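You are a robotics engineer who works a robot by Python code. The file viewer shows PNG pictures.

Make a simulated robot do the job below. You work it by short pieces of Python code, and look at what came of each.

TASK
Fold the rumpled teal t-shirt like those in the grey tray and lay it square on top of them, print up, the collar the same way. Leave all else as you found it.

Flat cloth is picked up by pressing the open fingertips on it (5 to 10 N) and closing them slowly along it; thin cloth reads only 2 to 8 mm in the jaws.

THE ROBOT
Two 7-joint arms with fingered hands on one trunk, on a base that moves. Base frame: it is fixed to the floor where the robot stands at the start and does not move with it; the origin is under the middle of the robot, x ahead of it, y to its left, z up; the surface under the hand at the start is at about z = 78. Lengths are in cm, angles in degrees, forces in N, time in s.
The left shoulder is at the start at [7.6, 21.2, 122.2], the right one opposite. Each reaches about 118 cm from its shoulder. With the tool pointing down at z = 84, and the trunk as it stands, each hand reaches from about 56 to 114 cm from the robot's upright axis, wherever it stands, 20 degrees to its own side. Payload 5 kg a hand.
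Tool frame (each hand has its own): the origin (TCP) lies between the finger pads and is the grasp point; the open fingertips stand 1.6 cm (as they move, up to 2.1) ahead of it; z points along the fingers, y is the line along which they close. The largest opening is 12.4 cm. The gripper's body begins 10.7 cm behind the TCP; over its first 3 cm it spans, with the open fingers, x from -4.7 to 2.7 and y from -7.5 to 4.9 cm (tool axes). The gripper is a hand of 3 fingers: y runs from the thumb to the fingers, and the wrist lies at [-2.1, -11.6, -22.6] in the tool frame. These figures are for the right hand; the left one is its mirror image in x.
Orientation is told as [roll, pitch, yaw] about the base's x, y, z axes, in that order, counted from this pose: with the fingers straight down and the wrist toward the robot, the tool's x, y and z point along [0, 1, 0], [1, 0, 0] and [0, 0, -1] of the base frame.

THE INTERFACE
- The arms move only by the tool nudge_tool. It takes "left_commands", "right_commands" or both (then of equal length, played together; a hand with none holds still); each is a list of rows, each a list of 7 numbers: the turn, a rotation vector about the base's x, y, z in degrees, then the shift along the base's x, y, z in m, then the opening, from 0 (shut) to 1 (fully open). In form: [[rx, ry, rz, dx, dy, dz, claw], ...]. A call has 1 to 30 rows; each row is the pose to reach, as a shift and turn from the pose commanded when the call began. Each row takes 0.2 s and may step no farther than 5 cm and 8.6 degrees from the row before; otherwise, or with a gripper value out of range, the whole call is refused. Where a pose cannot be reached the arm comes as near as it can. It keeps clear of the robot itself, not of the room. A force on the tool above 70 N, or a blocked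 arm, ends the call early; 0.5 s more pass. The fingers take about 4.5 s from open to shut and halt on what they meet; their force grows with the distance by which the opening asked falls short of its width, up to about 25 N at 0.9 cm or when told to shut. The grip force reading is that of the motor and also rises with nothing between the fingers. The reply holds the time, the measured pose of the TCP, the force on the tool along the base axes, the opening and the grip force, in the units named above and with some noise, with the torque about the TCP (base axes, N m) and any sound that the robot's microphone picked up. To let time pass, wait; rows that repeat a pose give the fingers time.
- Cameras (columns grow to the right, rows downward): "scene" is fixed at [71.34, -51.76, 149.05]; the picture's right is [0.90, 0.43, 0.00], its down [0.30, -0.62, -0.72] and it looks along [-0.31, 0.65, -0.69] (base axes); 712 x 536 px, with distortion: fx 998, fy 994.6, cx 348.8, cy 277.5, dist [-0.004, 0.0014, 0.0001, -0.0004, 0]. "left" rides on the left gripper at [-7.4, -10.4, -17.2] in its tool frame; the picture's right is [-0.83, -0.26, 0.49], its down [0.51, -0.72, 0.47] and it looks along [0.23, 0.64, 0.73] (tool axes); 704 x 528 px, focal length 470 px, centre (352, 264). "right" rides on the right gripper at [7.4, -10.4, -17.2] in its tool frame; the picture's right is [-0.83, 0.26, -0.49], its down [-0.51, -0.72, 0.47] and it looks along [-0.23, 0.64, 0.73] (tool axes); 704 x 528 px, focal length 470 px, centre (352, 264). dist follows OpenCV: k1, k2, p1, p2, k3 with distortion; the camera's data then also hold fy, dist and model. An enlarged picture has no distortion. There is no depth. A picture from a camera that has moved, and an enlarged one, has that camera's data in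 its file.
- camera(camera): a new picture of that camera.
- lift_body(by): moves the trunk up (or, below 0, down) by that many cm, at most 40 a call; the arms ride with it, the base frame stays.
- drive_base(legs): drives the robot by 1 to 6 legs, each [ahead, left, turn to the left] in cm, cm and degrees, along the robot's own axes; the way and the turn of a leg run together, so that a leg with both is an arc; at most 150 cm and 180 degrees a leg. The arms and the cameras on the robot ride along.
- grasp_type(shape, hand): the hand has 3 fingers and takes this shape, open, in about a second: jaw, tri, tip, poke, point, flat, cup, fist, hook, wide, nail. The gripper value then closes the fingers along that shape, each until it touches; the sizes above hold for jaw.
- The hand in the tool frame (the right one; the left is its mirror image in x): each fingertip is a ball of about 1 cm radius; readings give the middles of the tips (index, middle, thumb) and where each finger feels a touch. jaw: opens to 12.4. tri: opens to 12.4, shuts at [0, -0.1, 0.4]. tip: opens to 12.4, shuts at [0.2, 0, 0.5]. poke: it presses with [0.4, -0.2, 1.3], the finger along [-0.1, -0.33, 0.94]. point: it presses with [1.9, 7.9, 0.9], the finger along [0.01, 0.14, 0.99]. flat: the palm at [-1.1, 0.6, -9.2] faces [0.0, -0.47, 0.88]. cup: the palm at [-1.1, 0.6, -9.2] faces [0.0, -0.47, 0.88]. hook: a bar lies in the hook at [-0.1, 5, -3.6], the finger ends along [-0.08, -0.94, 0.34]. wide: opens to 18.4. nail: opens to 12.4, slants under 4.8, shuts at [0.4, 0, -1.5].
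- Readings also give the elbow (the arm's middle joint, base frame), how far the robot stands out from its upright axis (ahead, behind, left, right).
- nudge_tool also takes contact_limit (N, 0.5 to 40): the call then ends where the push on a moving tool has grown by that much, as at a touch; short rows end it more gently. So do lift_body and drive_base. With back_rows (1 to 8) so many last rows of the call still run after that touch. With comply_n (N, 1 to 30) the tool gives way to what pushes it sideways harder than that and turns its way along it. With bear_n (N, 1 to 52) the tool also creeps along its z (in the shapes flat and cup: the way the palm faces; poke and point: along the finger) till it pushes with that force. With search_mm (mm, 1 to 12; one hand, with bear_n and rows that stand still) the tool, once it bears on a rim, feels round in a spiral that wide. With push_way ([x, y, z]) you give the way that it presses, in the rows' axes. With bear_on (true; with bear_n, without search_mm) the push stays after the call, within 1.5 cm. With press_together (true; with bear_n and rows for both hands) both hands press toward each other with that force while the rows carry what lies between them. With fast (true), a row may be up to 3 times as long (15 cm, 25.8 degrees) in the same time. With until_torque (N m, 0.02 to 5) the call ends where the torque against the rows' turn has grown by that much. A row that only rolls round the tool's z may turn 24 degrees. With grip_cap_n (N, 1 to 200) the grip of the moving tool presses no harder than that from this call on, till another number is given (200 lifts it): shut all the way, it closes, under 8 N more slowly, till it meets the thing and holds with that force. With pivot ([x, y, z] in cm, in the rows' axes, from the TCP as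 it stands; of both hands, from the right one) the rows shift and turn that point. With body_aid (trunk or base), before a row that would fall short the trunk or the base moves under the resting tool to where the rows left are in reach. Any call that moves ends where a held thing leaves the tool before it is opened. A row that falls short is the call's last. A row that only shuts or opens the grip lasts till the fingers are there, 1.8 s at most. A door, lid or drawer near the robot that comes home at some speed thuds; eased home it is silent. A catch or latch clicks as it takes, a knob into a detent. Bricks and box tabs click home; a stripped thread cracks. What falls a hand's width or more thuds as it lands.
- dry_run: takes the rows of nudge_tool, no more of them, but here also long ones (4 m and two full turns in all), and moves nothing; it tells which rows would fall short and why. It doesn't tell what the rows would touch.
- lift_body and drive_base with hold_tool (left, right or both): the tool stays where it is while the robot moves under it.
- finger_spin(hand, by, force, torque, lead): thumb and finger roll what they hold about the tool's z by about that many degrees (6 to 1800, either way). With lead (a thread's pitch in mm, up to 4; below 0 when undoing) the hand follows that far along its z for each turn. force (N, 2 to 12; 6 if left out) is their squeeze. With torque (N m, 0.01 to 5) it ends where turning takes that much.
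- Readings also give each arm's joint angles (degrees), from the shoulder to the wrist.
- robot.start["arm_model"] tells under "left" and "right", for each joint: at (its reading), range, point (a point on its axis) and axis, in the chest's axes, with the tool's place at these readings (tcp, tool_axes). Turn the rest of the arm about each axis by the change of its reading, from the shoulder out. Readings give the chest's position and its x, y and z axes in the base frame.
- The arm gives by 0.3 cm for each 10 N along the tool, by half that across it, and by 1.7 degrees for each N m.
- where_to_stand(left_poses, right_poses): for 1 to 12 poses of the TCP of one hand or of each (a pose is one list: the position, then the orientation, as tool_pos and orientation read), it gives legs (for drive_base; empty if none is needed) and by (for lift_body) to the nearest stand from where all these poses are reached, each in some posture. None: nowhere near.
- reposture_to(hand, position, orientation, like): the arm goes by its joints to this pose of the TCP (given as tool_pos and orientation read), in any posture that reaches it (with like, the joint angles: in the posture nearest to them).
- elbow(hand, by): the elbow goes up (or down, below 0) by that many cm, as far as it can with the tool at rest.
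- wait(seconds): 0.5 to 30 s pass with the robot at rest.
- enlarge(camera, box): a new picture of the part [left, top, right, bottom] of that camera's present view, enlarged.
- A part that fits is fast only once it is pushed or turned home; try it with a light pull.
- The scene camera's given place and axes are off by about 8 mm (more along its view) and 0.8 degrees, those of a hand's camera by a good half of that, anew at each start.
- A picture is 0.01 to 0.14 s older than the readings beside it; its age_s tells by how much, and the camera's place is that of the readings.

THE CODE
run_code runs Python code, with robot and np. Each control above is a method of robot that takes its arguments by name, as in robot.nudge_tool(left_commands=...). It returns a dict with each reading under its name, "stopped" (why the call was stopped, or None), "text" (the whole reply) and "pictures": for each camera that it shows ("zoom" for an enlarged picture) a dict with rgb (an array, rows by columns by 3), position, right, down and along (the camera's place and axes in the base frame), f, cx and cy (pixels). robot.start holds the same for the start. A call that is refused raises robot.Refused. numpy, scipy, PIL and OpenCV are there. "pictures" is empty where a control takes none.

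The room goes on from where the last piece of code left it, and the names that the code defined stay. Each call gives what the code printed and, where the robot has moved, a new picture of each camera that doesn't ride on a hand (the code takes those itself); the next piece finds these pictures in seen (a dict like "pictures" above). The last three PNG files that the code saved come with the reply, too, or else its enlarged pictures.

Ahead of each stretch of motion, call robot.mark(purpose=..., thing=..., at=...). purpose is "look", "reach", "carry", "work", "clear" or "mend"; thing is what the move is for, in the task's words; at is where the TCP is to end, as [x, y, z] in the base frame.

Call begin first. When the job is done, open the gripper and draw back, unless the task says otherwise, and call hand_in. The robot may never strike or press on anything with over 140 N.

Request:
begin()

```text
The code runs in /workdir/runs/start0.
time: 0.0
left_tool_pos: [59.64, 23.4, 96.85]
left_orientation: [0.2, 0.4, 0.0]
left_contact_force: [0.0, 0.0, 0.0]
left_torque: [0.0, 0.0, 0.0]
left_grip_width: 12.36
left_grasp_force: 0.1
left_shape: jaw
left_fingertips: [[-0.97, 7.19, 0.38], [1.53, 7.24, 0.44], [0.0, -7.21, 0.19]]
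left_joint angles: [57.3, 45.7, -20.3, 136.4, 39.4, -104.2, 44.8]
left_elbow: [26.98, 54.59, 93.8]
right_tool_pos: [59.11, -32.45, 98.44]
right_orientation: [-0.2, -0.2, 0.1]
right_contact_force: [0.0, 0.0, 0.0]
right_torque: [0.0, 0.0, 0.0]
right_grip_width: 12.36
right_grasp_force: 0.0
right_shape: jaw
right_fingertips: [[0.93, 7.09, 0.33], [-1.56, 7.2, 0.46], [-0.06, -7.23, 0.22]]
right_joint angles: [47.6, 52.0, -4.5, 134.8, 46.8, -98.8, 36.4]
right_elbow: [20.58, -58.69, 95.28]
trunk travel left (down, up): [-41.7, 14.7]
robot x, y, heading: [0.38, -0.0, 0.1]
stands out: [69.0, 26.0, 64.0, 68.0]
chest position: [5.8, -0.02, 123.14]
chest axes: [[0.8786, 0.0, -0.4775], [0.0, 1.0, 0.0], [0.4775, 0.0, 0.8786]]
at 0 s; pictures: scene
```

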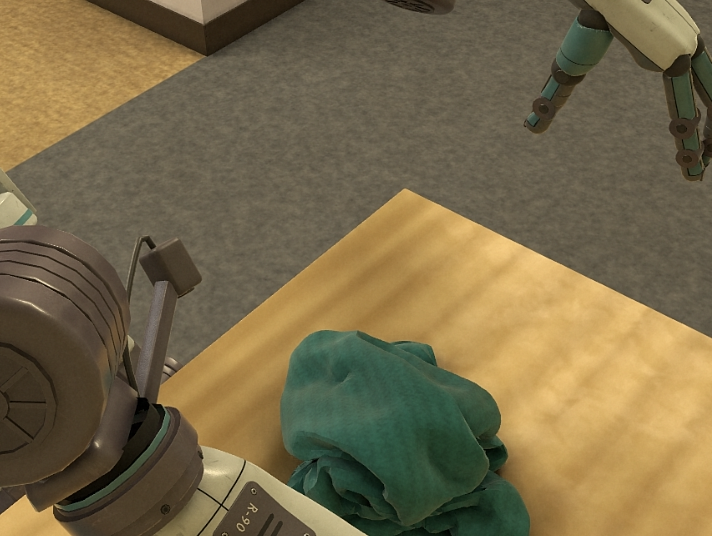

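```python
from PIL import Image
import json
print(robot.start.keys())
def save(p,name):
    Image.fromarray(p['rgb']).save(name)
for c in ['left','right','scene']:
    r=robot.camera(camera=c)
    p=r['pictures'][c]
    print(c,{k:v for k,v in p.items() if k!='rgb'})
    save(p,c+'.png')
print(robot.start['arm_model'])
```

```text
dict_keys(['stopped', 'text', 'time', 'left_tool_pos', 'left_orientation', 'left_contact_force', 'left_torque', 'left_grip_width', 'left_grasp_force', 'left_shape', 'left_fingertips', 'left_joint angles', 'left_elbow', 'right_tool_pos', 'right_orientation', 'right_contact_force', 'right_torque', 'right_grip_width', 'right_grasp_force', 'right_shape', 'right_fingertips', 'right_joint angles', 'right_elbow', 'trunk travel left (down, up)', 'robot x, y, heading', 'stands out', 'chest position', 'chest axes', 'pictures', 'arm_model'])
left {'position': array([ 49.38,  16.  , 114.11]), 'right': array([-0.2663, -0.8275, -0.4941]), 'down': array([-0.7255,  0.5097, -0.4625]), 'along': array([ 0.6345,  0.2354, -0.7362]), 'f': 469.9, 'cx': 352.0, 'cy': 264.0, 'age_s': 0.081}
right {'position': array([ 48.61, -25.14, 115.5 ]), 'right': array([ 0.2613, -0.8284,  0.4954]), 'down': array([-0.7203, -0.509 , -0.4713]), 'along': array([ 0.6426, -0.2337, -0.7297]), 'f': 469.9, 'cx': 352.0, 'cy': 264.0, 'age_s': 0.09}
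scene {'position': array([ 71.34, -51.76, 149.05]), 'right': array([0.9029, 0.43  , 0.    ]), 'down': array([ 0.2968, -0.6233, -0.7234]), 'along': array([-0.311 ,  0.6531, -0.6904]), 'f': 998.0, 'cx': 348.8, 'cy': 277.5, 'fy': 994.6, 'dist': array([-0.004 ,  0.0014,  0.0001, -0.0004,  0.    ]), 'model': 'radial', 'age_s': 0.093}
{'left': {'at': [57.3, 45.73, -20.35, 136.37, 39.44, -104.18, 44.81], 'range': [[-66.0, 170.0], [-23.0, 147.0], [-147.0, 147.0], [2.0, 144.0], [-164.0, 164.0], [-115.0, 115.0], [-172.0, 172.0]], 'point': [[2.0, 12.79, 0.0], [2.0, 21.17, 0.0], [10.43, 31.45, -5.41], [32.67, 54.56, -15.69], [36.96, 46.01, -4.68], [39.03, 25.42, 17.07], [44.02, 25.44, 14.76]], 'axis': [[0.0, -1.0, 0.0], [0.5402, 0.0, 0.8415], [-0.5874, -0.7161, 0.3771], [0.3772, -0.6545, -0.6553], [-0.0689, 0.6858, -0.7245], [-0.2955, -0.7077, -0.6417], [-0.907, -0.0033, 0.4212]], 'slides': [False, False, False, False, False, False, False], 'tcp': [59.87, 23.38, 2.62], 'tool_axes': [[-0.002, 1.0, 0.0036], [0.8822, 0.0, 0.4709], [0.4708, 0.0041, -0.8822]]}, 'right': {'at': [47.57, 51.97, -4.52, 134.85, 46.77, -98.78, 36.43], 'range': [[-66.0, 170.0], [-23.0, 147.0], [-147.0, 147.0], [2.0, 144.0], [-164.0, 164.0], [-115.0, 115.0], [-172.0, 172.0]], 'point': [[2.0, -12.8, 0.0], [2.0, -21.17, 0.0], [8.53, -32.48, -5.97], [26.33, -58.68, -17.39], [31.98, -52.23, -5.6], [37.64, -34.51, 17.98], [42.65, -34.53, 15.72]], 'axis': [[0.0, -1.0, 0.0], [-0.6746, 0.0, -0.7382], [0.4547, -0.7877, -0.4156], [-0.5265, -0.6141, 0.588], [0.1886, 0.59, 0.7851], [0.2435, -0.8026, 0.5446], [0.9115, -0.0026, -0.4114]], 'slides': [False, False, False, False, False, False, False], 'tcp': [58.63, -32.46, 3.75], 'tool_axes': [[0.001, 1.0, -0.0041], [0.8771, 0.0011, 0.4804], [0.4804, -0.0041, -0.8771]]}}
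at 0 s; pictures: left.png, right.png, scene.png
```

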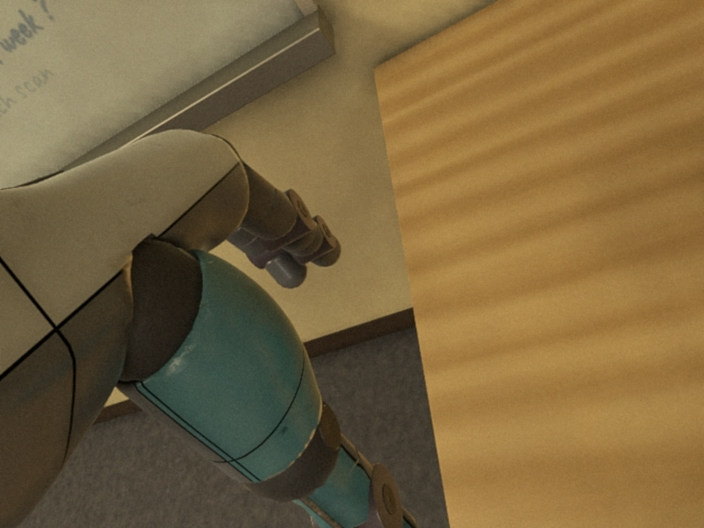

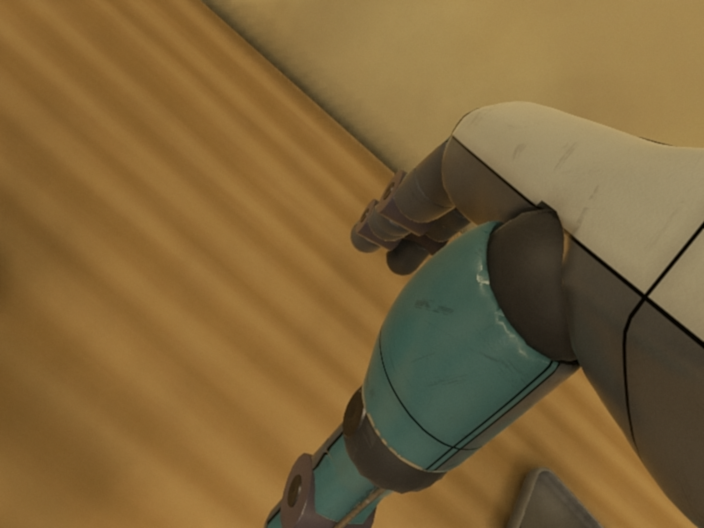

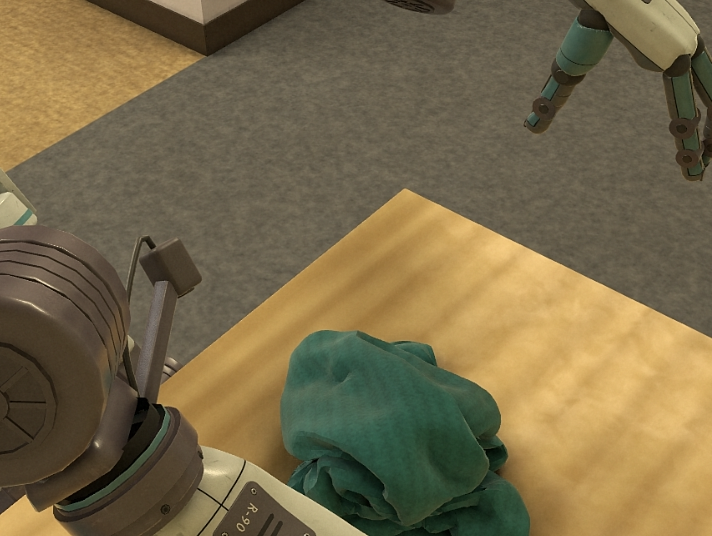

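```python
import cv2, numpy as np
from scipy.spatial.transform import Rotation as Rot
np.set_printoptions(precision=2,suppress=True,linewidth=160)
def ray(p,u,v):
    fy=p.get('fy',p['f'])
    d=np.array(p['along'])+np.array(p['right'])*(u-p['cx'])/p['f']+np.array(p['down'])*(v-p['cy'])/fy
    return d/np.linalg.norm(d)
def bp(p,u,v,z=78.):
    d=ray(p,u,v);o=np.array(p['position'])
    return o+d*(z-o[2])/d[2]
def proj(p,X):
    X=np.asarray(X,float)-np.array(p['position'])
    a=X@np.array(p['along'])
    return np.stack([p['cx']+p['f']*(X@np.array(p['right']))/a,p['cy']+p.get('fy',p['f'])*(X@np.array(p['down']))/a],-1)
def cam(c):
    return robot.camera(camera=c)['pictures'][c]
S=cam('scene');L=cam('left');R=cam('right')
for uv in [(405,188),(712,338),(0,512),(165,382),(283,420),(330,331),(435,345),(500,410),(528,520),(290,480),(0,0),(712,0),(712,536),(0,536)]:
    print(uv,bp(S,*uv))
print('L')
for uv in [(375,70),(497,0),(449,527)]:
    print(uv,bp(L,*uv))
print('R')
for uv in [(203,0),(395,170),(535,470),(505,527),(598,527),(0,260)]:
    print(uv,bp(R,*uv))
```

```text
(405, 188) [38.75 31.57 78.  ]
(712, 338) [74.79 22.9  78.  ]
(0, 512) [ 25.41 -22.39  78.  ]
(165, 382) [29.98 -4.63 78.  ]
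(283, 420) [41.99 -3.85 78.  ]
(330, 331) [40.94  7.81 78.  ]
(435, 345) [50.89 10.49 78.  ]
(500, 410) [59.18  5.6  78.  ]
(528, 520) [65.07 -4.35 78.  ]
(290, 480) [45.58 -9.28 78.  ]
(0, 0) [-31.82  46.65  78.  ]
(712, 0) [61.86 91.26 78.  ]
(712, 536) [79.    0.62 78.  ]
(0, 536) [ 26.9  -24.19  78.  ]
L
(375, 70) [107.78  15.01  78.  ]
(497, 0) [104.5   -1.59  78.  ]
(449, 527) [55.09 27.52 78.  ]
R
(203, 0) [106.75  -6.15  78.  ]
(395, 170) [100.12 -38.34  78.  ]
(535, 470) [ 70.23 -64.46  78.  ]
(505, 527) [ 63.23 -60.66  78.  ]
(598, 527) [ 67.83 -73.78  78.  ]
(0, 260) [ 64.1  -11.77  78.  ]
at 0 s; pictures: none, as the robot has not moved
```

```python
import time
R0=np.array([[0,1,0],[1,0,0],[0,0,-1.]]).T
def ori2R(o): return Rot.from_euler('xyz',o,degrees=True).as_matrix()@R0
def R2ori(M): return Rot.from_matrix(M@R0.T).as_euler('xyz',degrees=True)
ST={'r':robot.start}
def upd(r):
    if 'left_tool_pos' in r: ST['r']=r
    return r
def pose(h):
    r=ST['r'];return np.array(r[h+'_tool_pos'],float),ori2R(r[h+'_orientation'])
CAMT={'right':dict(p=np.array([7.4,-10.4,-17.2])),'left':dict(p=np.array([-7.4,-10.4,-17.2]))}
for h,P in (('left',L),('right',R)):
    p,M=pose(h)
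    CAMT[h]=dict(p=M.T@(P['position']-p),right=M.T@P['right'],down=M.T@P['down'],along=M.T@P['along'])
    print(CAMT[h])
def vcam(h,p,M):
    c=CAMT[h];return dict(position=np.array(p)+M@c['p'],right=M@c['right'],down=M@c['down'],along=M@c['along'],f=469.9,cx=352.,cy=264.)
def rowto(h,p,M,g=1):
    p0,M0=pose(h)
    return list(Rot.from_matrix(M@M0.T).as_rotvec(degrees=True))+list((np.array(p)-p0)/100)+[g]
for p,o in [([50,-68,108],[0,20,-45]),([55,-72,112],[0,25,-30]),([48,-75,112],[0,30,-20]),([50,-70,115],[20,25,-30])]:
    M=ori2R(o);c=vcam('right',p,M)
    print(p,o,c['position'],proj(c,[[66,-60,82],[35,-55,82],[28,-85,82],[58,-92,82]]).round().tolist())
    print(robot.dry_run(right_commands=[rowto('right',p,M)])['text'])
```

```text
{'p': array([ -7.34, -10.38, -17.21]), 'right': array([-0.83, -0.26,  0.49]), 'down': array([ 0.51, -0.72,  0.47]), 'along': array([0.23, 0.64, 0.73])}
{'p': array([  7.27, -10.43, -17.12]), 'right': array([-0.83,  0.26, -0.49]), 'down': array([-0.51, -0.72,  0.47]), 'along': array([-0.23,  0.64,  0.73])}
[50, -68, 108] [0, 20, -45] [ 52.35 -60.07 127.66] [[119.0, 219.0], [149.0, 594.0], [467.0, 512.0], [432.0, 230.0]]
every row is in reach
right fingertips at the last pose, as now bent (base frame): [[55.2, -72.0, 105.2], [53.5, -73.8, 105.1], [45.2, -63.2, 110.3]]
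[55, -72, 112] [0, 25, -30] [ 56.72 -64.6  131.92] [[135.0, 231.0], [63.0, 580.0], [383.0, 590.0], [428.0, 307.0]]
every row is in reach
right fingertips at the last pose, as now bent (base frame): [[60.9, -74.4, 108.6], [59.7, -76.5, 108.5], [49.3, -68.7, 114.9]]
[48, -75, 112] [0, 30, -20] [ 50.04 -68.01 132.04] [[155.0, 116.0], [28.0, 426.0], [331.0, 516.0], [429.0, 254.0]]
every row is in reach
right fingertips at the last pose, as now bent (base frame): [[53.9, -76.2, 108.1], [53.1, -78.6, 108.0], [42.0, -72.8, 115.4]]
[50, -70, 115] [20, 25, -30] [ 49.1  -68.36 136.24] [[231.0, 257.0], [225.0, 555.0], [523.0, 557.0], [505.0, 271.0]]
every row is in reach
right fingertips at the last pose, as now bent (base frame): [[56.0, -72.4, 111.9], [54.6, -74.2, 111.0], [44.3, -66.6, 117.9]]
at 0 s; pictures: scene
```

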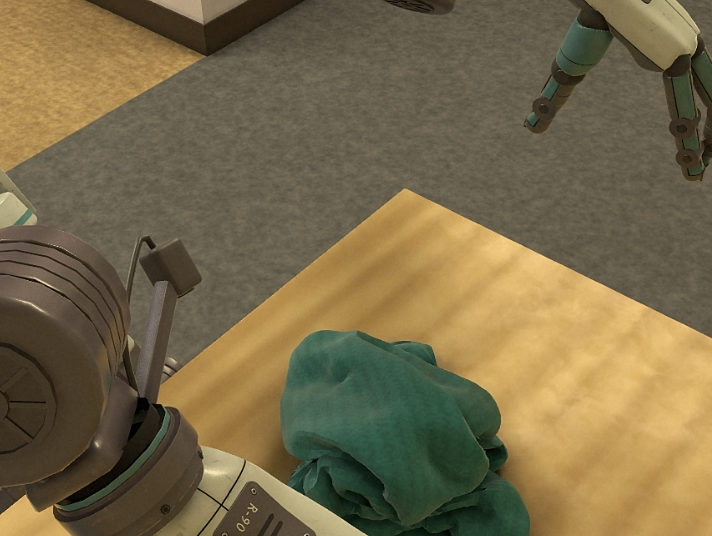

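```python
from scipy.spatial.transform import Slerp
from scipy.interpolate import PchipInterpolator
GR={'left':1.,'right':1.}
def path(h,wps,n):
    """wps: list of (pos,M,grip); returns n rows eased along them"""
    p0,M0=pose(h)
    P=[p0]+[np.array(w[0],float) for w in wps];Ms=[M0]+[w[1] for w in wps];G=[GR[h]]+[w[2] for w in wps]
    d=[max(np.linalg.norm(P[i+1]-P[i])/5,Rot.from_matrix(Ms[i+1]@Ms[i].T).magnitude()*57.3/8.6,1e-3) for i in range(len(wps))]
    s=np.r_[0,np.cumsum(d)];tot=s[-1];s/=tot
    if n is None: return tot
    t=np.arange(1,n+1)/n
    a=0.25 # trapezoid speed profile
    v=1/(1-a)
    e=np.where(t<a,v*t*t/(2*a),np.where(t>1-a,1-v*(1-t)**2/(2*a),v*(t-a/2)))
    e=np.clip(e,0,1)
    pp=PchipInterpolator(s,np.array(P))(e) if len(P)>2 else P[0]+(P[1]-P[0])*e[:,None]
    rr=Slerp(s,Rot.from_matrix(np.array(Ms)))(e)
    gg=np.interp(e,s,G)
    return [[float(x) for x in list(Rot.from_matrix(rr[i].as_matrix()@M0.T).as_rotvec(degrees=True))+list((pp[i]-p0)/100)+[np.clip(gg[i],0,1)]] for i in range(n)]
def okrows(rows):
    a=np.array([[0]*7]+rows)
    dp=np.linalg.norm(np.diff(a[:,3:6],axis=0),axis=1).max()*100
    rr=Rot.from_rotvec(a[:,:3],degrees=True)
    dr=(rr[1:]*rr[:-1].inv()).magnitude().max()*57.3
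    return dp<4.9 and dr<8.4
def brief(r):
    print('t',r.get('time'),'stopped',r.get('stopped'))
    for h in('left','right'):
        print(' ',h,r[h+'_tool_pos'],r[h+'_orientation'],'F',r[h+'_contact_force'],'w',r[h+'_grip_width'],'gf',r[h+'_grasp_force'],'q',r[h+'_joint angles'],'el',r[h+'_elbow'])
    extra=[l for l in r['text'].split('\n') if l and not any(l.startswith(k) for k in('time','left_tool','right_tool','left_ori','right_ori','left_contact_force','right_contact_force','left_torque','right_torque','left_grip_w','right_grip_w','left_grasp_f','right_grasp_f','left_shape','right_shape','left_fingertips','right_fingertips','left_joint','right_joint','left_elbow','right_elbow','stands out','chest axes'))]
    print('  ',' | '.join(extra))
def mv(left=None,right=None,slow=1.0,n=None,dry=False,quiet=False,**kw):
    W={h:w for h,w in(('left',left),('right',right)) if w is not None}
    W={h:([w] if isinstance(w,tuple) else w) for h,w in W.items()}
    if n is None: n=min(30,max(2,int(np.ceil(max(path(h,w,None) for h,w in W.items())*1.4*slow))))
    while True:
        rows={h+'_commands':path(h,w,n) for h,w in W.items()}
        if all(okrows(x) for x in rows.values()) or n>=30: break
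        n+=1
    if dry:
        r=robot.dry_run(**rows);print(n,r['text']);return r
    r=upd(robot.nudge_tool(**rows,**kw))
    for h,w in W.items(): GR[h]=w[-1][2]
    if not quiet: brief(r)
    return r
tray=[[66,-60,82],[35,-55,82],[28,-85,82],[58,-92,82]]
for p,o in [([42,-80,114],[0,28,-40]),([38,-82,116],[0,28,-30]),([35,-80,116],[0,22,-40]),([34,-82,118],[0,25,-30])]:
    M=ori2R(o);c=vcam('right',p,M)
    print(p,o,c['position'],proj(c,tray).round().tolist())
    mv(right=(p,M,1),dry=True)
sh=[[41,8,80],[60,8,80],[66,-15,80],[42,-15,80]]
for p,o in [([52,12,105],[0,25,0]),([50,12,108],[0,25,-10]),([50,10,108],[0,30,0]),([50,12,108],[-10,25,0])]:
    M=ori2R(o);c=vcam('left',p,M)
    print(p,o,c['position'],proj(c,sh).round().tolist())
    mv(left=(p,M,1),dry=True)
```

```text
[42, -80, 114] [0, 28, -40] [ 45.78 -73.68 134.01] [[14.0, 122.0], [6.0, 456.0], [330.0, 439.0], [341.0, 170.0]]
15 every row is in reach
right fingertips at the last pose, as now bent (base frame): [[47.2, -83.2, 110.3], [45.6, -85.2, 110.2], [37.1, -75.9, 117.2]]
[38, -82, 116] [0, 28, -30] [ 40.62 -75.12 136.01] [[45.0, 57.0], [-27.0, 365.0], [288.0, 412.0], [344.0, 158.0]]
16 every row is in reach
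right fingertips at the last pose, as now bent (base frame): [[43.7, -84.3, 112.3], [42.5, -86.5, 112.2], [32.4, -78.8, 119.2]]
[35, -80, 116] [0, 22, -40] [ 37.18 -72.34 135.78] [[-9.0, 93.0], [-30.0, 416.0], [301.0, 404.0], [307.0, 149.0]]
16 every row is in reach
right fingertips at the last pose, as now bent (base frame): [[40.5, -83.5, 113.0], [38.9, -85.4, 112.8], [29.8, -75.7, 118.5]]
[34, -82, 118] [0, 25, -30] [ 35.72 -74.6  137.92] [[44.0, 47.0], [-31.0, 339.0], [277.0, 389.0], [329.0, 147.0]]
17 every row is in reach
right fingertips at the last pose, as now bent (base frame): [[39.9, -84.4, 114.6], [38.7, -86.5, 114.5], [28.3, -78.7, 120.9]]
[52, 12, 105] [0, 25, 0] [ 49.87   4.66 124.99] [[541.0, 435.0], [433.0, 248.0], [624.0, 58.0], [817.0, 292.0]]
5 every row is in reach
left fingertips at the last pose, as now bent (base frame): [[58.3, 11.1, 101.6], [58.3, 13.6, 101.5], [45.4, 12.0, 107.9]]
[50, 12, 108] [0, 25, -10] [ 46.62   5.14 127.99] [[538.0, 392.0], [411.0, 241.0], [548.0, 46.0], [750.0, 219.0]]
6 every row is in reach
left fingertips at the last pose, as now bent (base frame): [[56.0, 10.0, 104.6], [56.5, 12.5, 104.5], [43.5, 13.1, 110.9]]
[50, 10, 108] [0, 30, 0] [ 49.62   2.66 128.1 ] [[495.0, 391.0], [399.0, 225.0], [573.0, 45.0], [730.0, 261.0]]
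6 every row is in reach
left fingertips at the last pose, as now bent (base frame): [[56.0, 9.1, 104.1], [56.0, 11.6, 104.0], [43.7, 10.0, 111.4]]
[50, 12, 108] [-10, 25, 0] [ 48.3    7.76 128.91] [[480.0, 431.0], [399.0, 256.0], [576.0, 113.0], [708.0, 324.0]]
6 every row is in reach
left fingertips at the last pose, as now bent (base frame): [[56.3, 11.0, 104.8], [56.2, 13.5, 104.3], [43.4, 11.9, 110.9]]
at 0 s; pictures: scene
```

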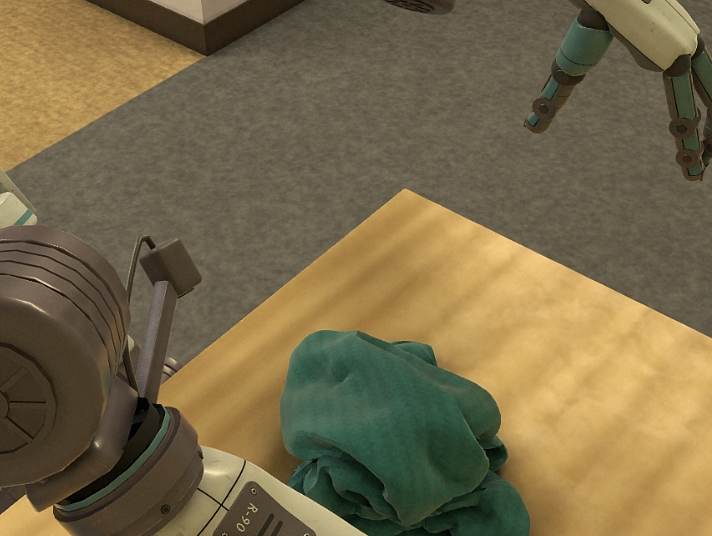

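```python
pr,Mr=[44,-72,117],ori2R([-10,28,-32])
pl,Ml=[52,5,110],ori2R([0,28,-8])
print(proj(vcam('right',pr,Mr),tray).round().tolist(), proj(vcam('left',pl,Ml),sh).round().tolist())
robot.mark(purpose='look',thing='folded shirts in the grey tray',at=pr)
r=mv(right=(pr,Mr,1),left=(pl,Ml,1))
R1=cam('right');L1=cam('left');save(R1,'right.png');save(L1,'left.png')
```

```text
[[113.0, 79.0], [32.0, 388.0], [319.0, 432.0], [383.0, 196.0]] [[482.0, 433.0], [372.0, 284.0], [507.0, 103.0], [680.0, 285.0]]
t 3.6 stopped None
  left [52.03, 4.95, 109.99] [0.0, 28.2, -8.1] F [0.2, -0.4, -0.1] w 12.38 gf 0.0 q [109.4, 36.8, -61.5, 124.7, 88.0, -111.1, 76.0] el [47.5, 47.29, 117.7]
  right [44.07, -72.0, 117.04] [-10.1, 28.2, -32.0] F [-0.2, 0.0, 0.4] w 12.38 gf 0.1 q [-26.1, 84.0, 83.2, 98.6, 77.6, -115.2, 23.5] el [6.59, -69.11, 121.1]
   left joints allow a turn about the tool's z of: [220.0, -140.0] | right joints allow a turn about the tool's z of: [0.0, -70.0] | trunk travel left (down, up): [-41.7, 14.7] | robot x, y, heading: [0.37, -0.0, 0.1] | chest position: [5.77, 0.01, 123.26]
at 4 s; pictures: scene, right.png, left.png
```

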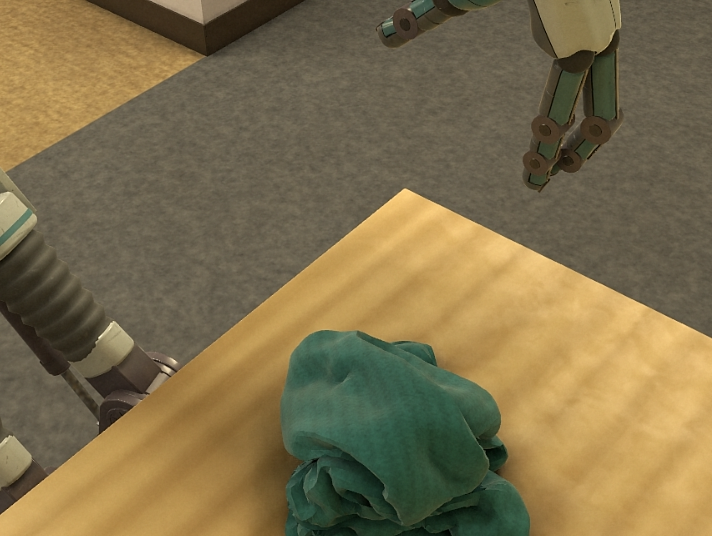

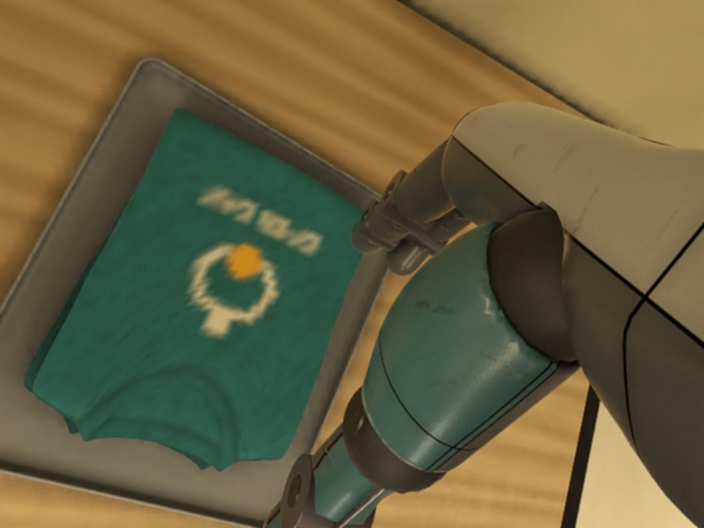

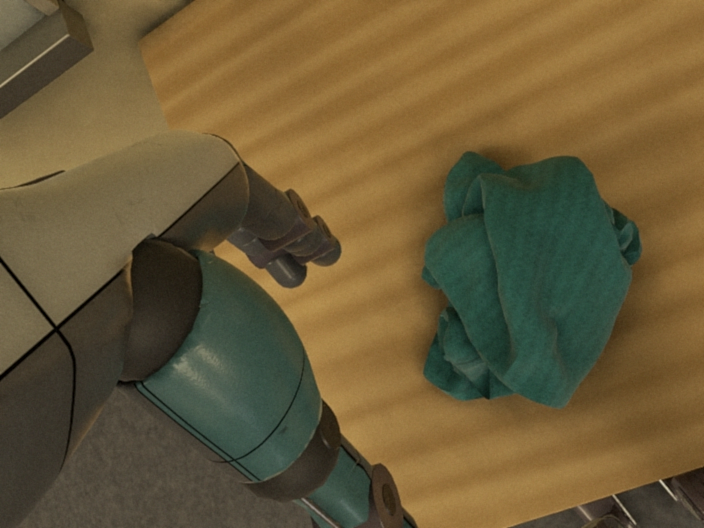

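```python
def ortho(p,x0,x1,y0,y1,z=78.,s=8,grid=10,ang=0,gain=1.0):
    # picture: up = +x, left = +y (of a frame turned by ang about the base z)
    H=int((x1-x0)*s);W=int((y1-y0)*s)
    xs=x1-(np.arange(H)+.5)/s;ys=y1-(np.arange(W)+.5)/s
    X,Y=np.meshgrid(xs,ys,indexing='ij')
    c,sn=np.cos(np.radians(ang)),np.sin(np.radians(ang))
    P=np.stack([c*X-sn*Y,sn*X+c*Y,np.full_like(X,z)],-1)
    uv=proj(p,P).astype(np.float32)
    uv[((P-p['position'])@p['along'])<1]=-1
    im=cv2.remap(np.ascontiguousarray(p['rgb']),uv[...,0],uv[...,1],cv2.INTER_CUBIC)
    im=np.clip(im.astype(float)*gain,0,255).astype(np.uint8)
    if grid:
        for x in np.arange(np.ceil(x0/grid)*grid,x1,grid):
            v=int((x1-x)*s);cv2.putText(im,'%d'%x,(2,v+4),0,0.45,(255,255,255),1)
            for y in np.arange(np.ceil(y0/grid)*grid,y1,grid):
                cv2.drawMarker(im,(int((y1-y)*s),v),(255,255,0),cv2.MARKER_CROSS,6,1)
        for y in np.arange(np.ceil(y0/grid)*grid,y1,grid):
            cv2.putText(im,'%d'%y,(int((y1-y)*s)-12,12),0,0.45,(255,255,255),1)
    return im
def sv(im,n): Image.fromarray(im).save(n)
def zoom(c,box): return robot.enlarge(camera=c,box=list(box))['pictures']['zoom']
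def bright(im,g=0.7,k=1.0):
    return np.clip(255*(k*im/255.)**g,0,255).astype(np.uint8)
Z=zoom('right',(0,40,440,528));print(Z['rgb'].shape)
sv(bright(Z['rgb']),'a.png')
sv(bright(ortho(R1,20,80,-100,-45,z=82,s=14,grid=5)),'b.png')
Z2=zoom('left',(390,130,670,430));sv(bright(Z2['rgb']),'c.png')
S1=cam('scene')
```

```text
(528, 704, 3)
at 4 s; pictures: a.png, b.png, c.png
```

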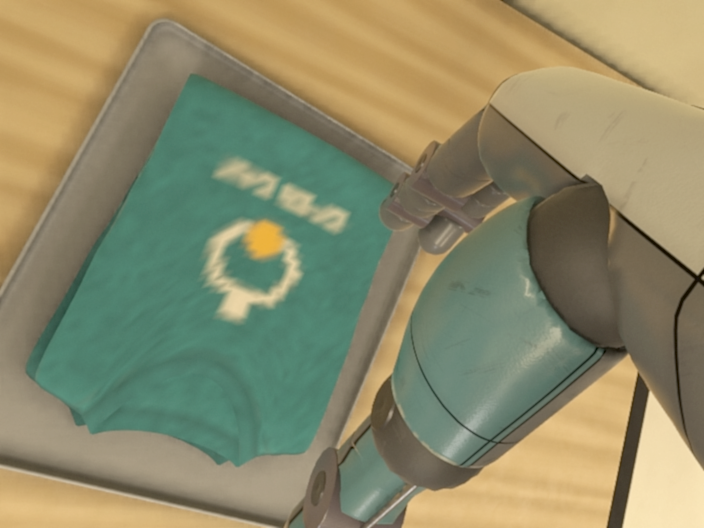

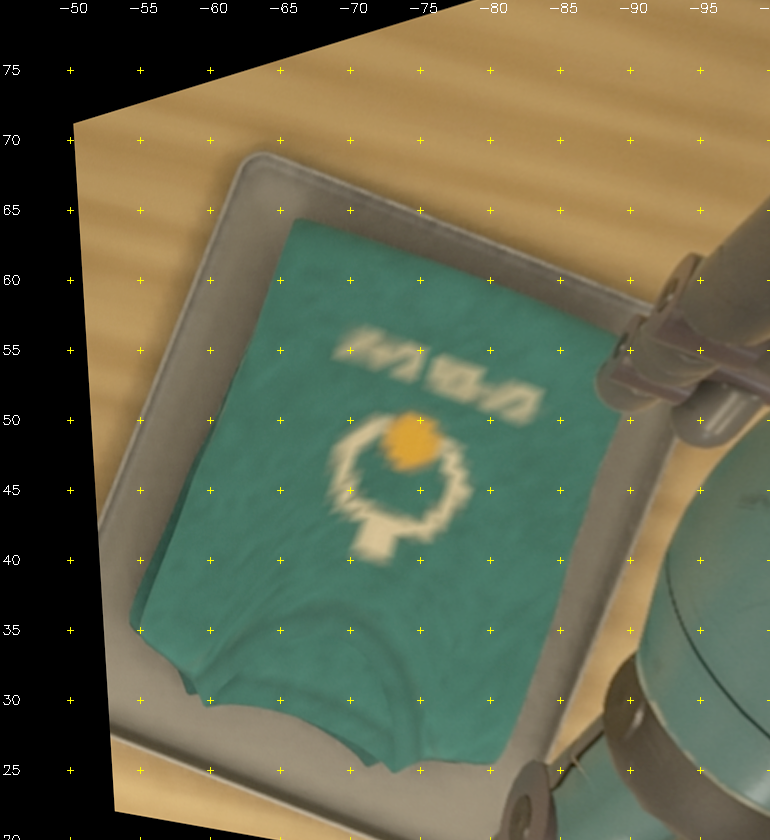

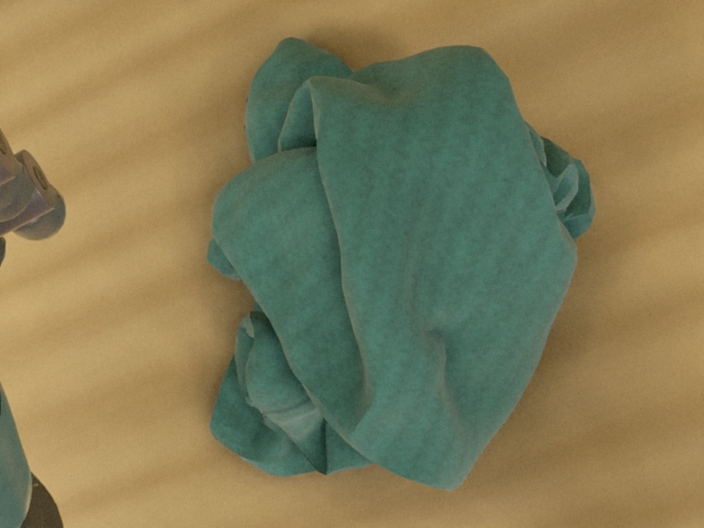

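```python
a=ortho(L1,25,80,-30,25,z=82,s=11,grid=5);b=ortho(S1,25,80,-30,25,z=82,s=11,grid=5)
sv(bright(np.hstack([a,b])),'a.png')
Z=zoom('right',(0,280,280,490));sv(bright(Z['rgb'],0.7,1.4),'b.png')
Z=zoom('scene',(260,316,553,536));sv(bright(Z['rgb'],0.7,1.2),'c.png')
```

```text
at 4 s; pictures: a.png, b.png, c.png
```

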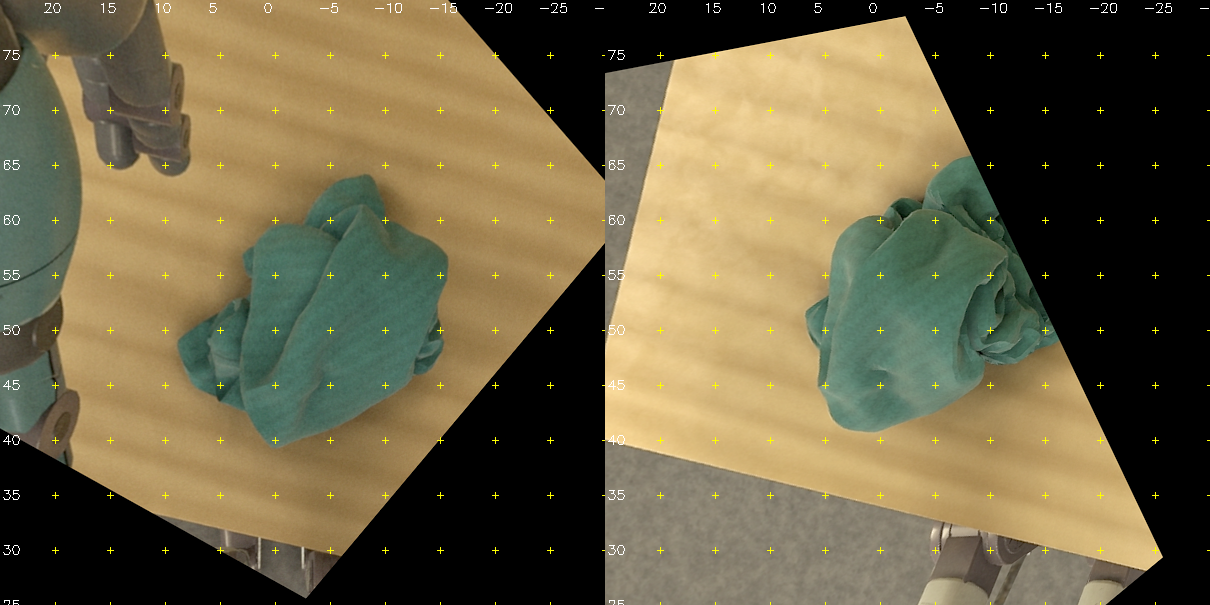

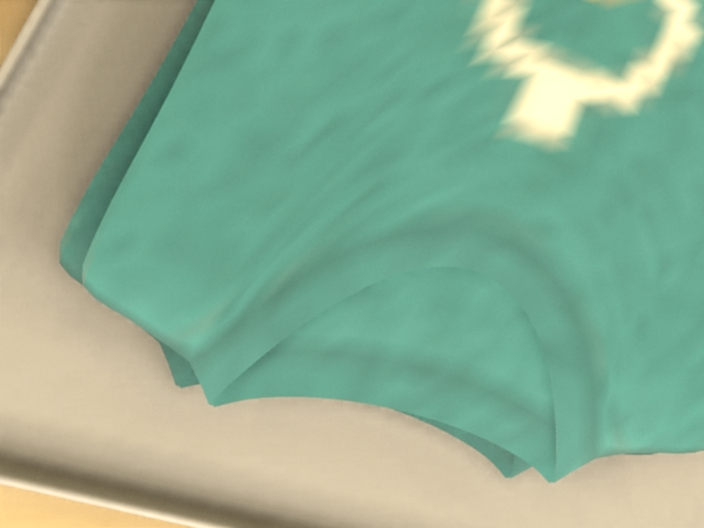

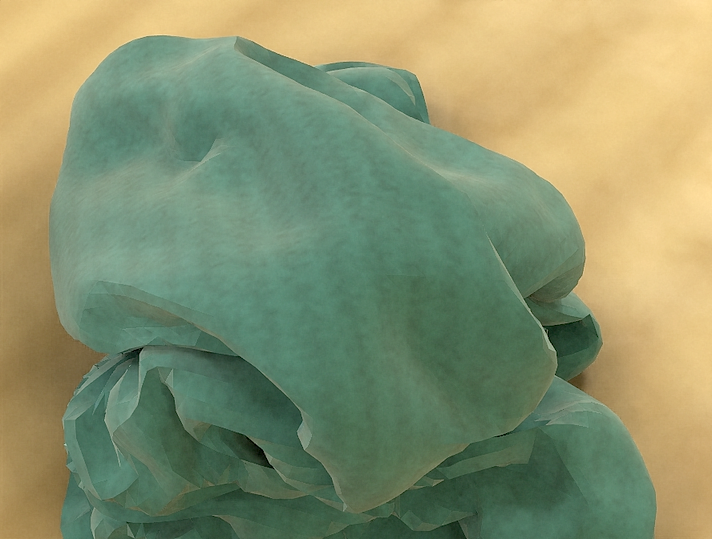

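```python
def zavg(c,box,n=3):
    ps=[zoom(c,box) for _ in range(n)]
    p=dict(ps[0]);p['rgb']=np.mean([q['rgb'] for q in ps],0).astype(np.uint8);return p
def stretch(im,lo=0.5,hi=99.5,g=0.8):
    a,b=np.percentile(im,lo),np.percentile(im,hi)
    return np.clip(255*np.clip((im-a)/(b-a),0,1)**g,0,255).astype(np.uint8)
Za=zavg('left',(395,295,555,415));sv(stretch(Za['rgb']),'a.png')
Zb=zavg('scene',(275,430,417,536));sv(stretch(Zb['rgb']),'b.png')
Zc=zavg('left',(540,180,670,278));sv(stretch(Zc['rgb']),'c.png')
TA=-13.6
cT,sT=np.cos(np.radians(TA)),np.sin(np.radians(TA))
RT=np.array([[cT,-sT,0],[sT,cT,0],[0,0,1]])
def toT(p): return np.asarray(p,float)@RT
def frT(p): return RT@np.asarray(p,float)
print('wall base',toT(bp(L,415,326,0)),toT(bp(L,310,357,0)),toT(bp(L,100,420,0)))
print('far edge',toT(bp(L1,138,40)),toT(bp(L1,192,0)),toT(bp(R1,400,0)),toT(bp(R1,590,120)),toT(bp(L,375,70)),toT(bp(R,203,0)),toT(bp(R,395,170)))
print('near edge',toT(bp(L1,530,527)),toT(bp(L1,703,467)),toT(bp(S1,405,188)),toT(bp(S1,0,512)))
print('left edge',toT(bp(L1,305,330)),toT(bp(L1,170,128)),toT(bp(S1,712,338)))
print('right edge',toT(bp(R1,587,390)),toT(bp(R1,563,527)))
```

```text
wall base [102.89  67.42   0.  ] [103.04 102.86  -0.  ] [103.03 200.81   0.  ]
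far edge [103.02  39.89  78.  ] [103.19  29.94  78.  ] [106.77 -71.84  78.  ] [ 107.22 -113.12   78.  ] [101.23  39.94  78.  ] [105.21  19.12  78.  ] [106.33 -13.72  78.  ]
near edge [27.61 17.14 78.  ] [28.39  0.39 78.  ] [30.23 39.8  78.  ] [ 29.96 -15.79  78.  ]
left edge [55.02 32.07 78.  ] [88.08 39.86 78.  ] [67.31 39.84 78.  ]
right edge [  61.05 -127.32   78.  ] [  37.07 -128.71   78.  ]
at 4 s; pictures: a.png, b.png, c.png
```

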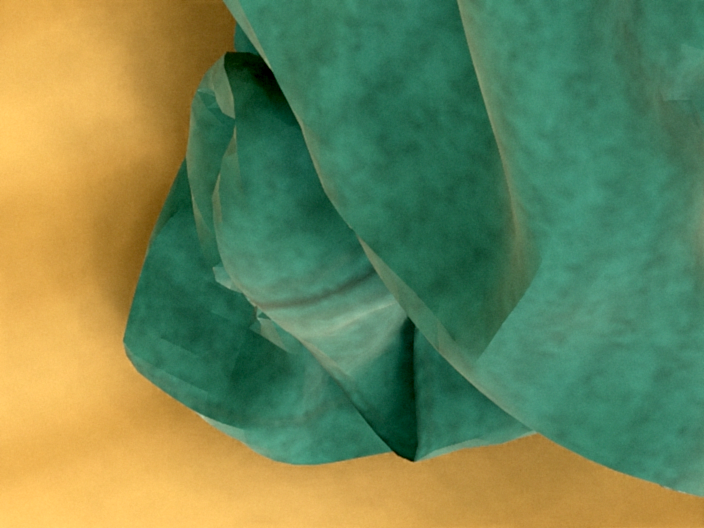

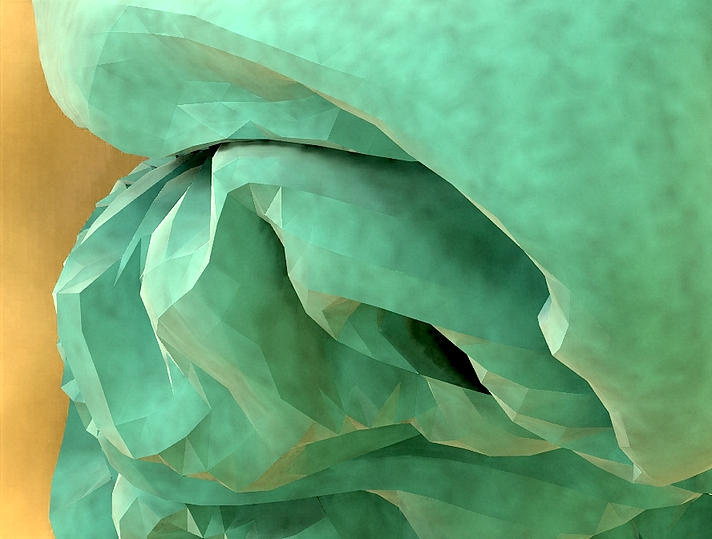

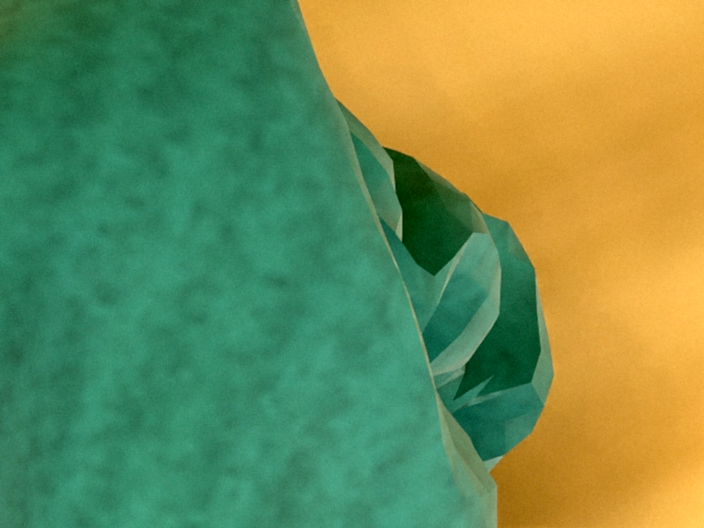

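```python
def PT(p,o,g=1.): return (frT(p),RT@ori2R(o),g)
def poseT(h):
    p,M=pose(h);return toT(p),R2ori(RT.T@M)
AM=robot.start['arm_model']
def fk(h,q):
    m=AM[h];Rm=np.eye(3);t=np.zeros(3);pts=[]
    for i in range(7):
        a=np.array(m['axis'][i]);a=a/np.linalg.norm(a);p=np.array(m['point'][i])
        pts.append(Rm@p+t)
        Ri=Rot.from_rotvec(a*np.radians(q[i]-m['at'][i])).as_matrix()
        t=Rm@(p-Ri@p)+t;Rm=Rm@Ri
    return Rm@np.array(m['tcp'])+t,Rm@np.array(m['tool_axes']).T,np.array(pts)
def chest():
    r=ST['r'];return np.array(r['chest position']),np.array(r['chest axes']).T
for h in('left','right'):
    c,C=chest();p,M,pts=fk(h,ST['r'][h+'_joint angles']);print(c+C@p,R2ori(C@M),pose(h)[0],c+pts@C.T)
print('pillar',toT(bp(S,205,55,0)))
mv(right=([57,-45,115],ori2R([60,0,15]),1),dry=True)
mv(right=([57,-45,112],ori2R([0,-45,55]),1),dry=True)
print(robot.where_to_stand(left_poses=[[45.5,4.5,80,0,0,-13.6]])['text'])
```

```text
[ 52.04   4.97 110.03] [-0.04 28.12 -8.08] [ 52.03   4.95 109.99] [[  7.53  12.8  122.31]
 [  7.53  21.18 122.31]
 [ 18.87  29.78 120.5 ]
 [ 47.49  47.32 117.69]
 [ 51.59  34.65 123.64]
 [ 52.76   7.05 135.38]
 [ 53.6    6.92 129.94]]
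[ 44.05 -71.99 117.  ] [-10.1   28.21 -31.93] [ 44.07 -72.   117.04] [[  7.53 -12.79 122.31]
 [  7.53 -21.16 122.31]
 [  6.31 -35.44 121.44]
 [  6.59 -69.11 121.12]
 [ 19.14 -72.05 127.95]
 [ 45.44 -70.66 142.37]
 [ 45.77 -71.78 137.  ]]
pillar [-106.03  133.05    0.  ]
13 every row is in reach
right fingertips at the last pose, as now bent (base frame): [[63.6, -42.4, 115.6], [64.0, -43.5, 113.3], [49.9, -46.7, 114.9]]
18 every row is in reach
right fingertips at the last pose, as now bent (base frame): [[59.2, -40.2, 116.7], [61.4, -41.5, 116.7], [54.1, -49.0, 106.7]]
legs: []
by: 0.0
at 4 s; pictures: scene
```

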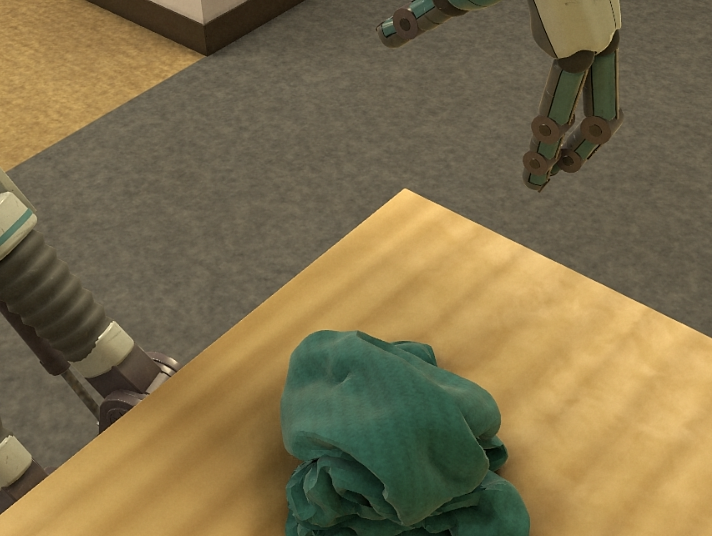

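```python
from scipy.optimize import least_squares
def ik(h,p,M,q0=None,c=None,C=None,margin=2,w=0.002):
    if c is None: c,C=chest()
    if q0 is None: q0=np.array(ST['r'][h+'_joint angles'],float)
    lo,hi=np.array(AM[h]['range']).T;lo=lo+margin;hi=hi-margin
    q0=np.clip(q0,lo+.01,hi-.01)
    pc=C.T@(np.array(p)-c);Mc=C.T@M
    def f(q):
        a,B,_=fk(h,q);return np.r_[a-pc,Rot.from_matrix(B@Mc.T).as_rotvec()*30,w*(q-q0)]
    s=least_squares(f,q0,bounds=(lo,hi),max_nfev=60)
    e=np.linalg.norm(s.fun[:6]);return s.x,e,c+fk(h,s.x)[2]@C.T
t0=time.time()
q0=np.array([80,45,-40,120,60,-100,60.])
for o in ([0,0,0],[0,0,-45],[0,0,-90],[0,-25,0]):
  for y in (-10,15,35):
    print(o,y,[(x,round(ik('left',[x,y,79],ori2R(o),q0)[1],1)) for x in (35,42,48,55,105,112,118,124)])
print(time.time()-t0)
```

```text
[0, 0, 0] -10 [(35, np.float64(0.0)), (42, np.float64(0.0)), (48, np.float64(0.0)), (55, np.float64(0.0)), (105, np.float64(0.6)), (112, np.float64(6.1)), (118, np.float64(11.0)), (124, np.float64(16.0))]
[0, 0, 0] 15 [(35, np.float64(10.2)), (42, np.float64(5.4)), (48, np.float64(1.0)), (55, np.float64(0.0)), (105, np.float64(0.0)), (112, np.float64(2.5)), (118, np.float64(7.5)), (124, np.float64(12.6))]
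[0, 0, 0] 35 [(35, np.float64(5.5)), (42, np.float64(1.9)), (48, np.float64(0.0)), (55, np.float64(0.0)), (105, np.float64(0.0)), (112, np.float64(3.5)), (118, np.float64(8.5)), (124, np.float64(13.5))]
[0, 0, -45] -10 [(35, np.float64(0.5)), (42, np.float64(0.0)), (48, np.float64(0.0)), (55, np.float64(0.0)), (105, np.float64(2.7)), (112, np.float64(8.2)), (118, np.float64(13.1)), (124, np.float64(18.0))]
[0, 0, -45] 15 [(35, np.float64(6.3)), (42, np.float64(1.7)), (48, np.float64(0.0)), (55, np.float64(0.0)), (105, np.float64(0.7)), (112, np.float64(6.2)), (118, np.float64(11.0)), (124, np.float64(16.0))]
[0, 0, -45] 35 [(35, np.float64(0.0)), (42, np.float64(0.0)), (48, np.float64(0.0)), (55, np.float64(0.0)), (105, np.float64(3.0)), (112, np.float64(8.3)), (118, np.float64(12.9)), (124, np.float64(17.7))]
[0, 0, -90] -10 [(35, np.float64(0.0)), (42, np.float64(0.0)), (48, np.float64(0.0)), (55, np.float64(0.0)), (105, np.float64(8.8)), (112, np.float64(14.1)), (118, np.float64(18.7)), (124, np.float64(23.5))]
[0, 0, -90] 15 [(35, np.float64(0.3)), (42, np.float64(0.0)), (48, np.float64(0.0)), (55, np.float64(0.0)), (105, np.float64(7.4)), (112, np.float64(12.7)), (118, np.float64(17.3)), (124, np.float64(22.0))]
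[0, 0, -90] 35 [(35, np.float64(0.0)), (42, np.float64(0.0)), (48, np.float64(0.0)), (55, np.float64(0.0)), (105, np.float64(9.6)), (112, np.float64(14.8)), (118, np.float64(19.3)), (124, np.float64(23.8))]
[0, -25, 0] -10 [(35, np.float64(0.0)), (42, np.float64(0.0)), (48, np.float64(0.0)), (55, np.float64(0.0)), (105, np.float64(0.0)), (112, np.float64(1.2)), (118, np.float64(6.4)), (124, np.float64(11.7))]
[0, -25, 0] 15 [(35, np.float64(6.8)), (42, np.float64(5.0)), (48, np.float64(2.1)), (55, np.float64(0.0)), (105, np.float64(0.0)), (112, np.float64(0.0)), (118, np.float64(2.3)), (124, np.float64(7.9))]
[0, -25, 0] 35 [(35, np.float64(3.4)), (42, np.float64(1.6)), (48, np.float64(0.0)), (55, np.float64(0.0)), (105, np.float64(0.0)), (112, np.float64(0.0)), (118, np.float64(3.5)), (124, np.float64(8.9))]
4.197309255599976
at 4 s; pictures: none, as the robot has not moved
```

```python
robot.mark(purpose='reach',thing='rumpled teal t-shirt',at=list(frT([37,-45,115])))
r=mv(right=([55,-45,115],ori2R([60,0,15]),1))
r=upd(robot.drive_base(legs=[[-18.2,2.1,-13.7]]));brief(r)
print(poseT('left'),poseT('right'),toT(r['robot x, y, heading'][:2]+[0]))
R2=cam('right');L2=cam('left');save(R2,'right.png');save(L2,'left.png')
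```

```text
t 6.7 stopped None
  left [51.98, 5.0, 110.0] [0.1, 28.0, -8.0] F [0.5, 0.0, 0.1] w 12.38 gf 0.0 q [109.6, 36.8, -61.4, 124.9, 88.0, -111.3, 76.1] el [47.48, 47.3, 117.61]
  right [54.96, -45.02, 115.0] [60.1, 0.1, 14.9] F [-1.0, 0.3, 0.5] w 12.38 gf 0.1 q [-23.1, 81.1, 59.5, 103.7, 145.3, -65.1, 3.4] el [5.31, -68.9, 118.0]
   right joints allow a turn about the tool's z of: [160.0, -20.0] | trunk travel left (down, up): [-41.7, 14.7] | robot x, y, heading: [0.38, -0.0, 0.1] | chest position: [5.81, -0.01, 123.12]
t 8.8 stopped None
  left [34.12, -3.28, 109.95] [0.1, 28.0, -21.7] F [0.1, -0.5, -0.1] w 12.38 gf 0.0 q [109.5, 36.8, -61.4, 124.9, 88.0, -111.3, 76.1] el [39.7, 38.91, 117.59]
  right [25.11, -52.55, 114.96] [60.1, 0.1, 1.1] F [-0.7, 0.7, 0.2] w 12.38 gf 0.1 q [-23.1, 80.9, 59.5, 103.8, 145.2, -65.0, 3.5] el [-28.99, -63.9, 117.99]
   trunk travel left (down, up): [-41.7, 14.7] | robot x, y, heading: [-17.57, 4.25, -13.4] | chest position: [-11.89, 2.8, 123.13]
(array([ 33.93,   4.84, 109.95]), array([ 0.1, 28. , -8.1])) (array([ 36.76, -45.17, 114.96]), array([60.1,  0.1, 14.7])) [-18.08  -0.     0.  ]
at 9 s; pictures: scene, right.png, left.png
```

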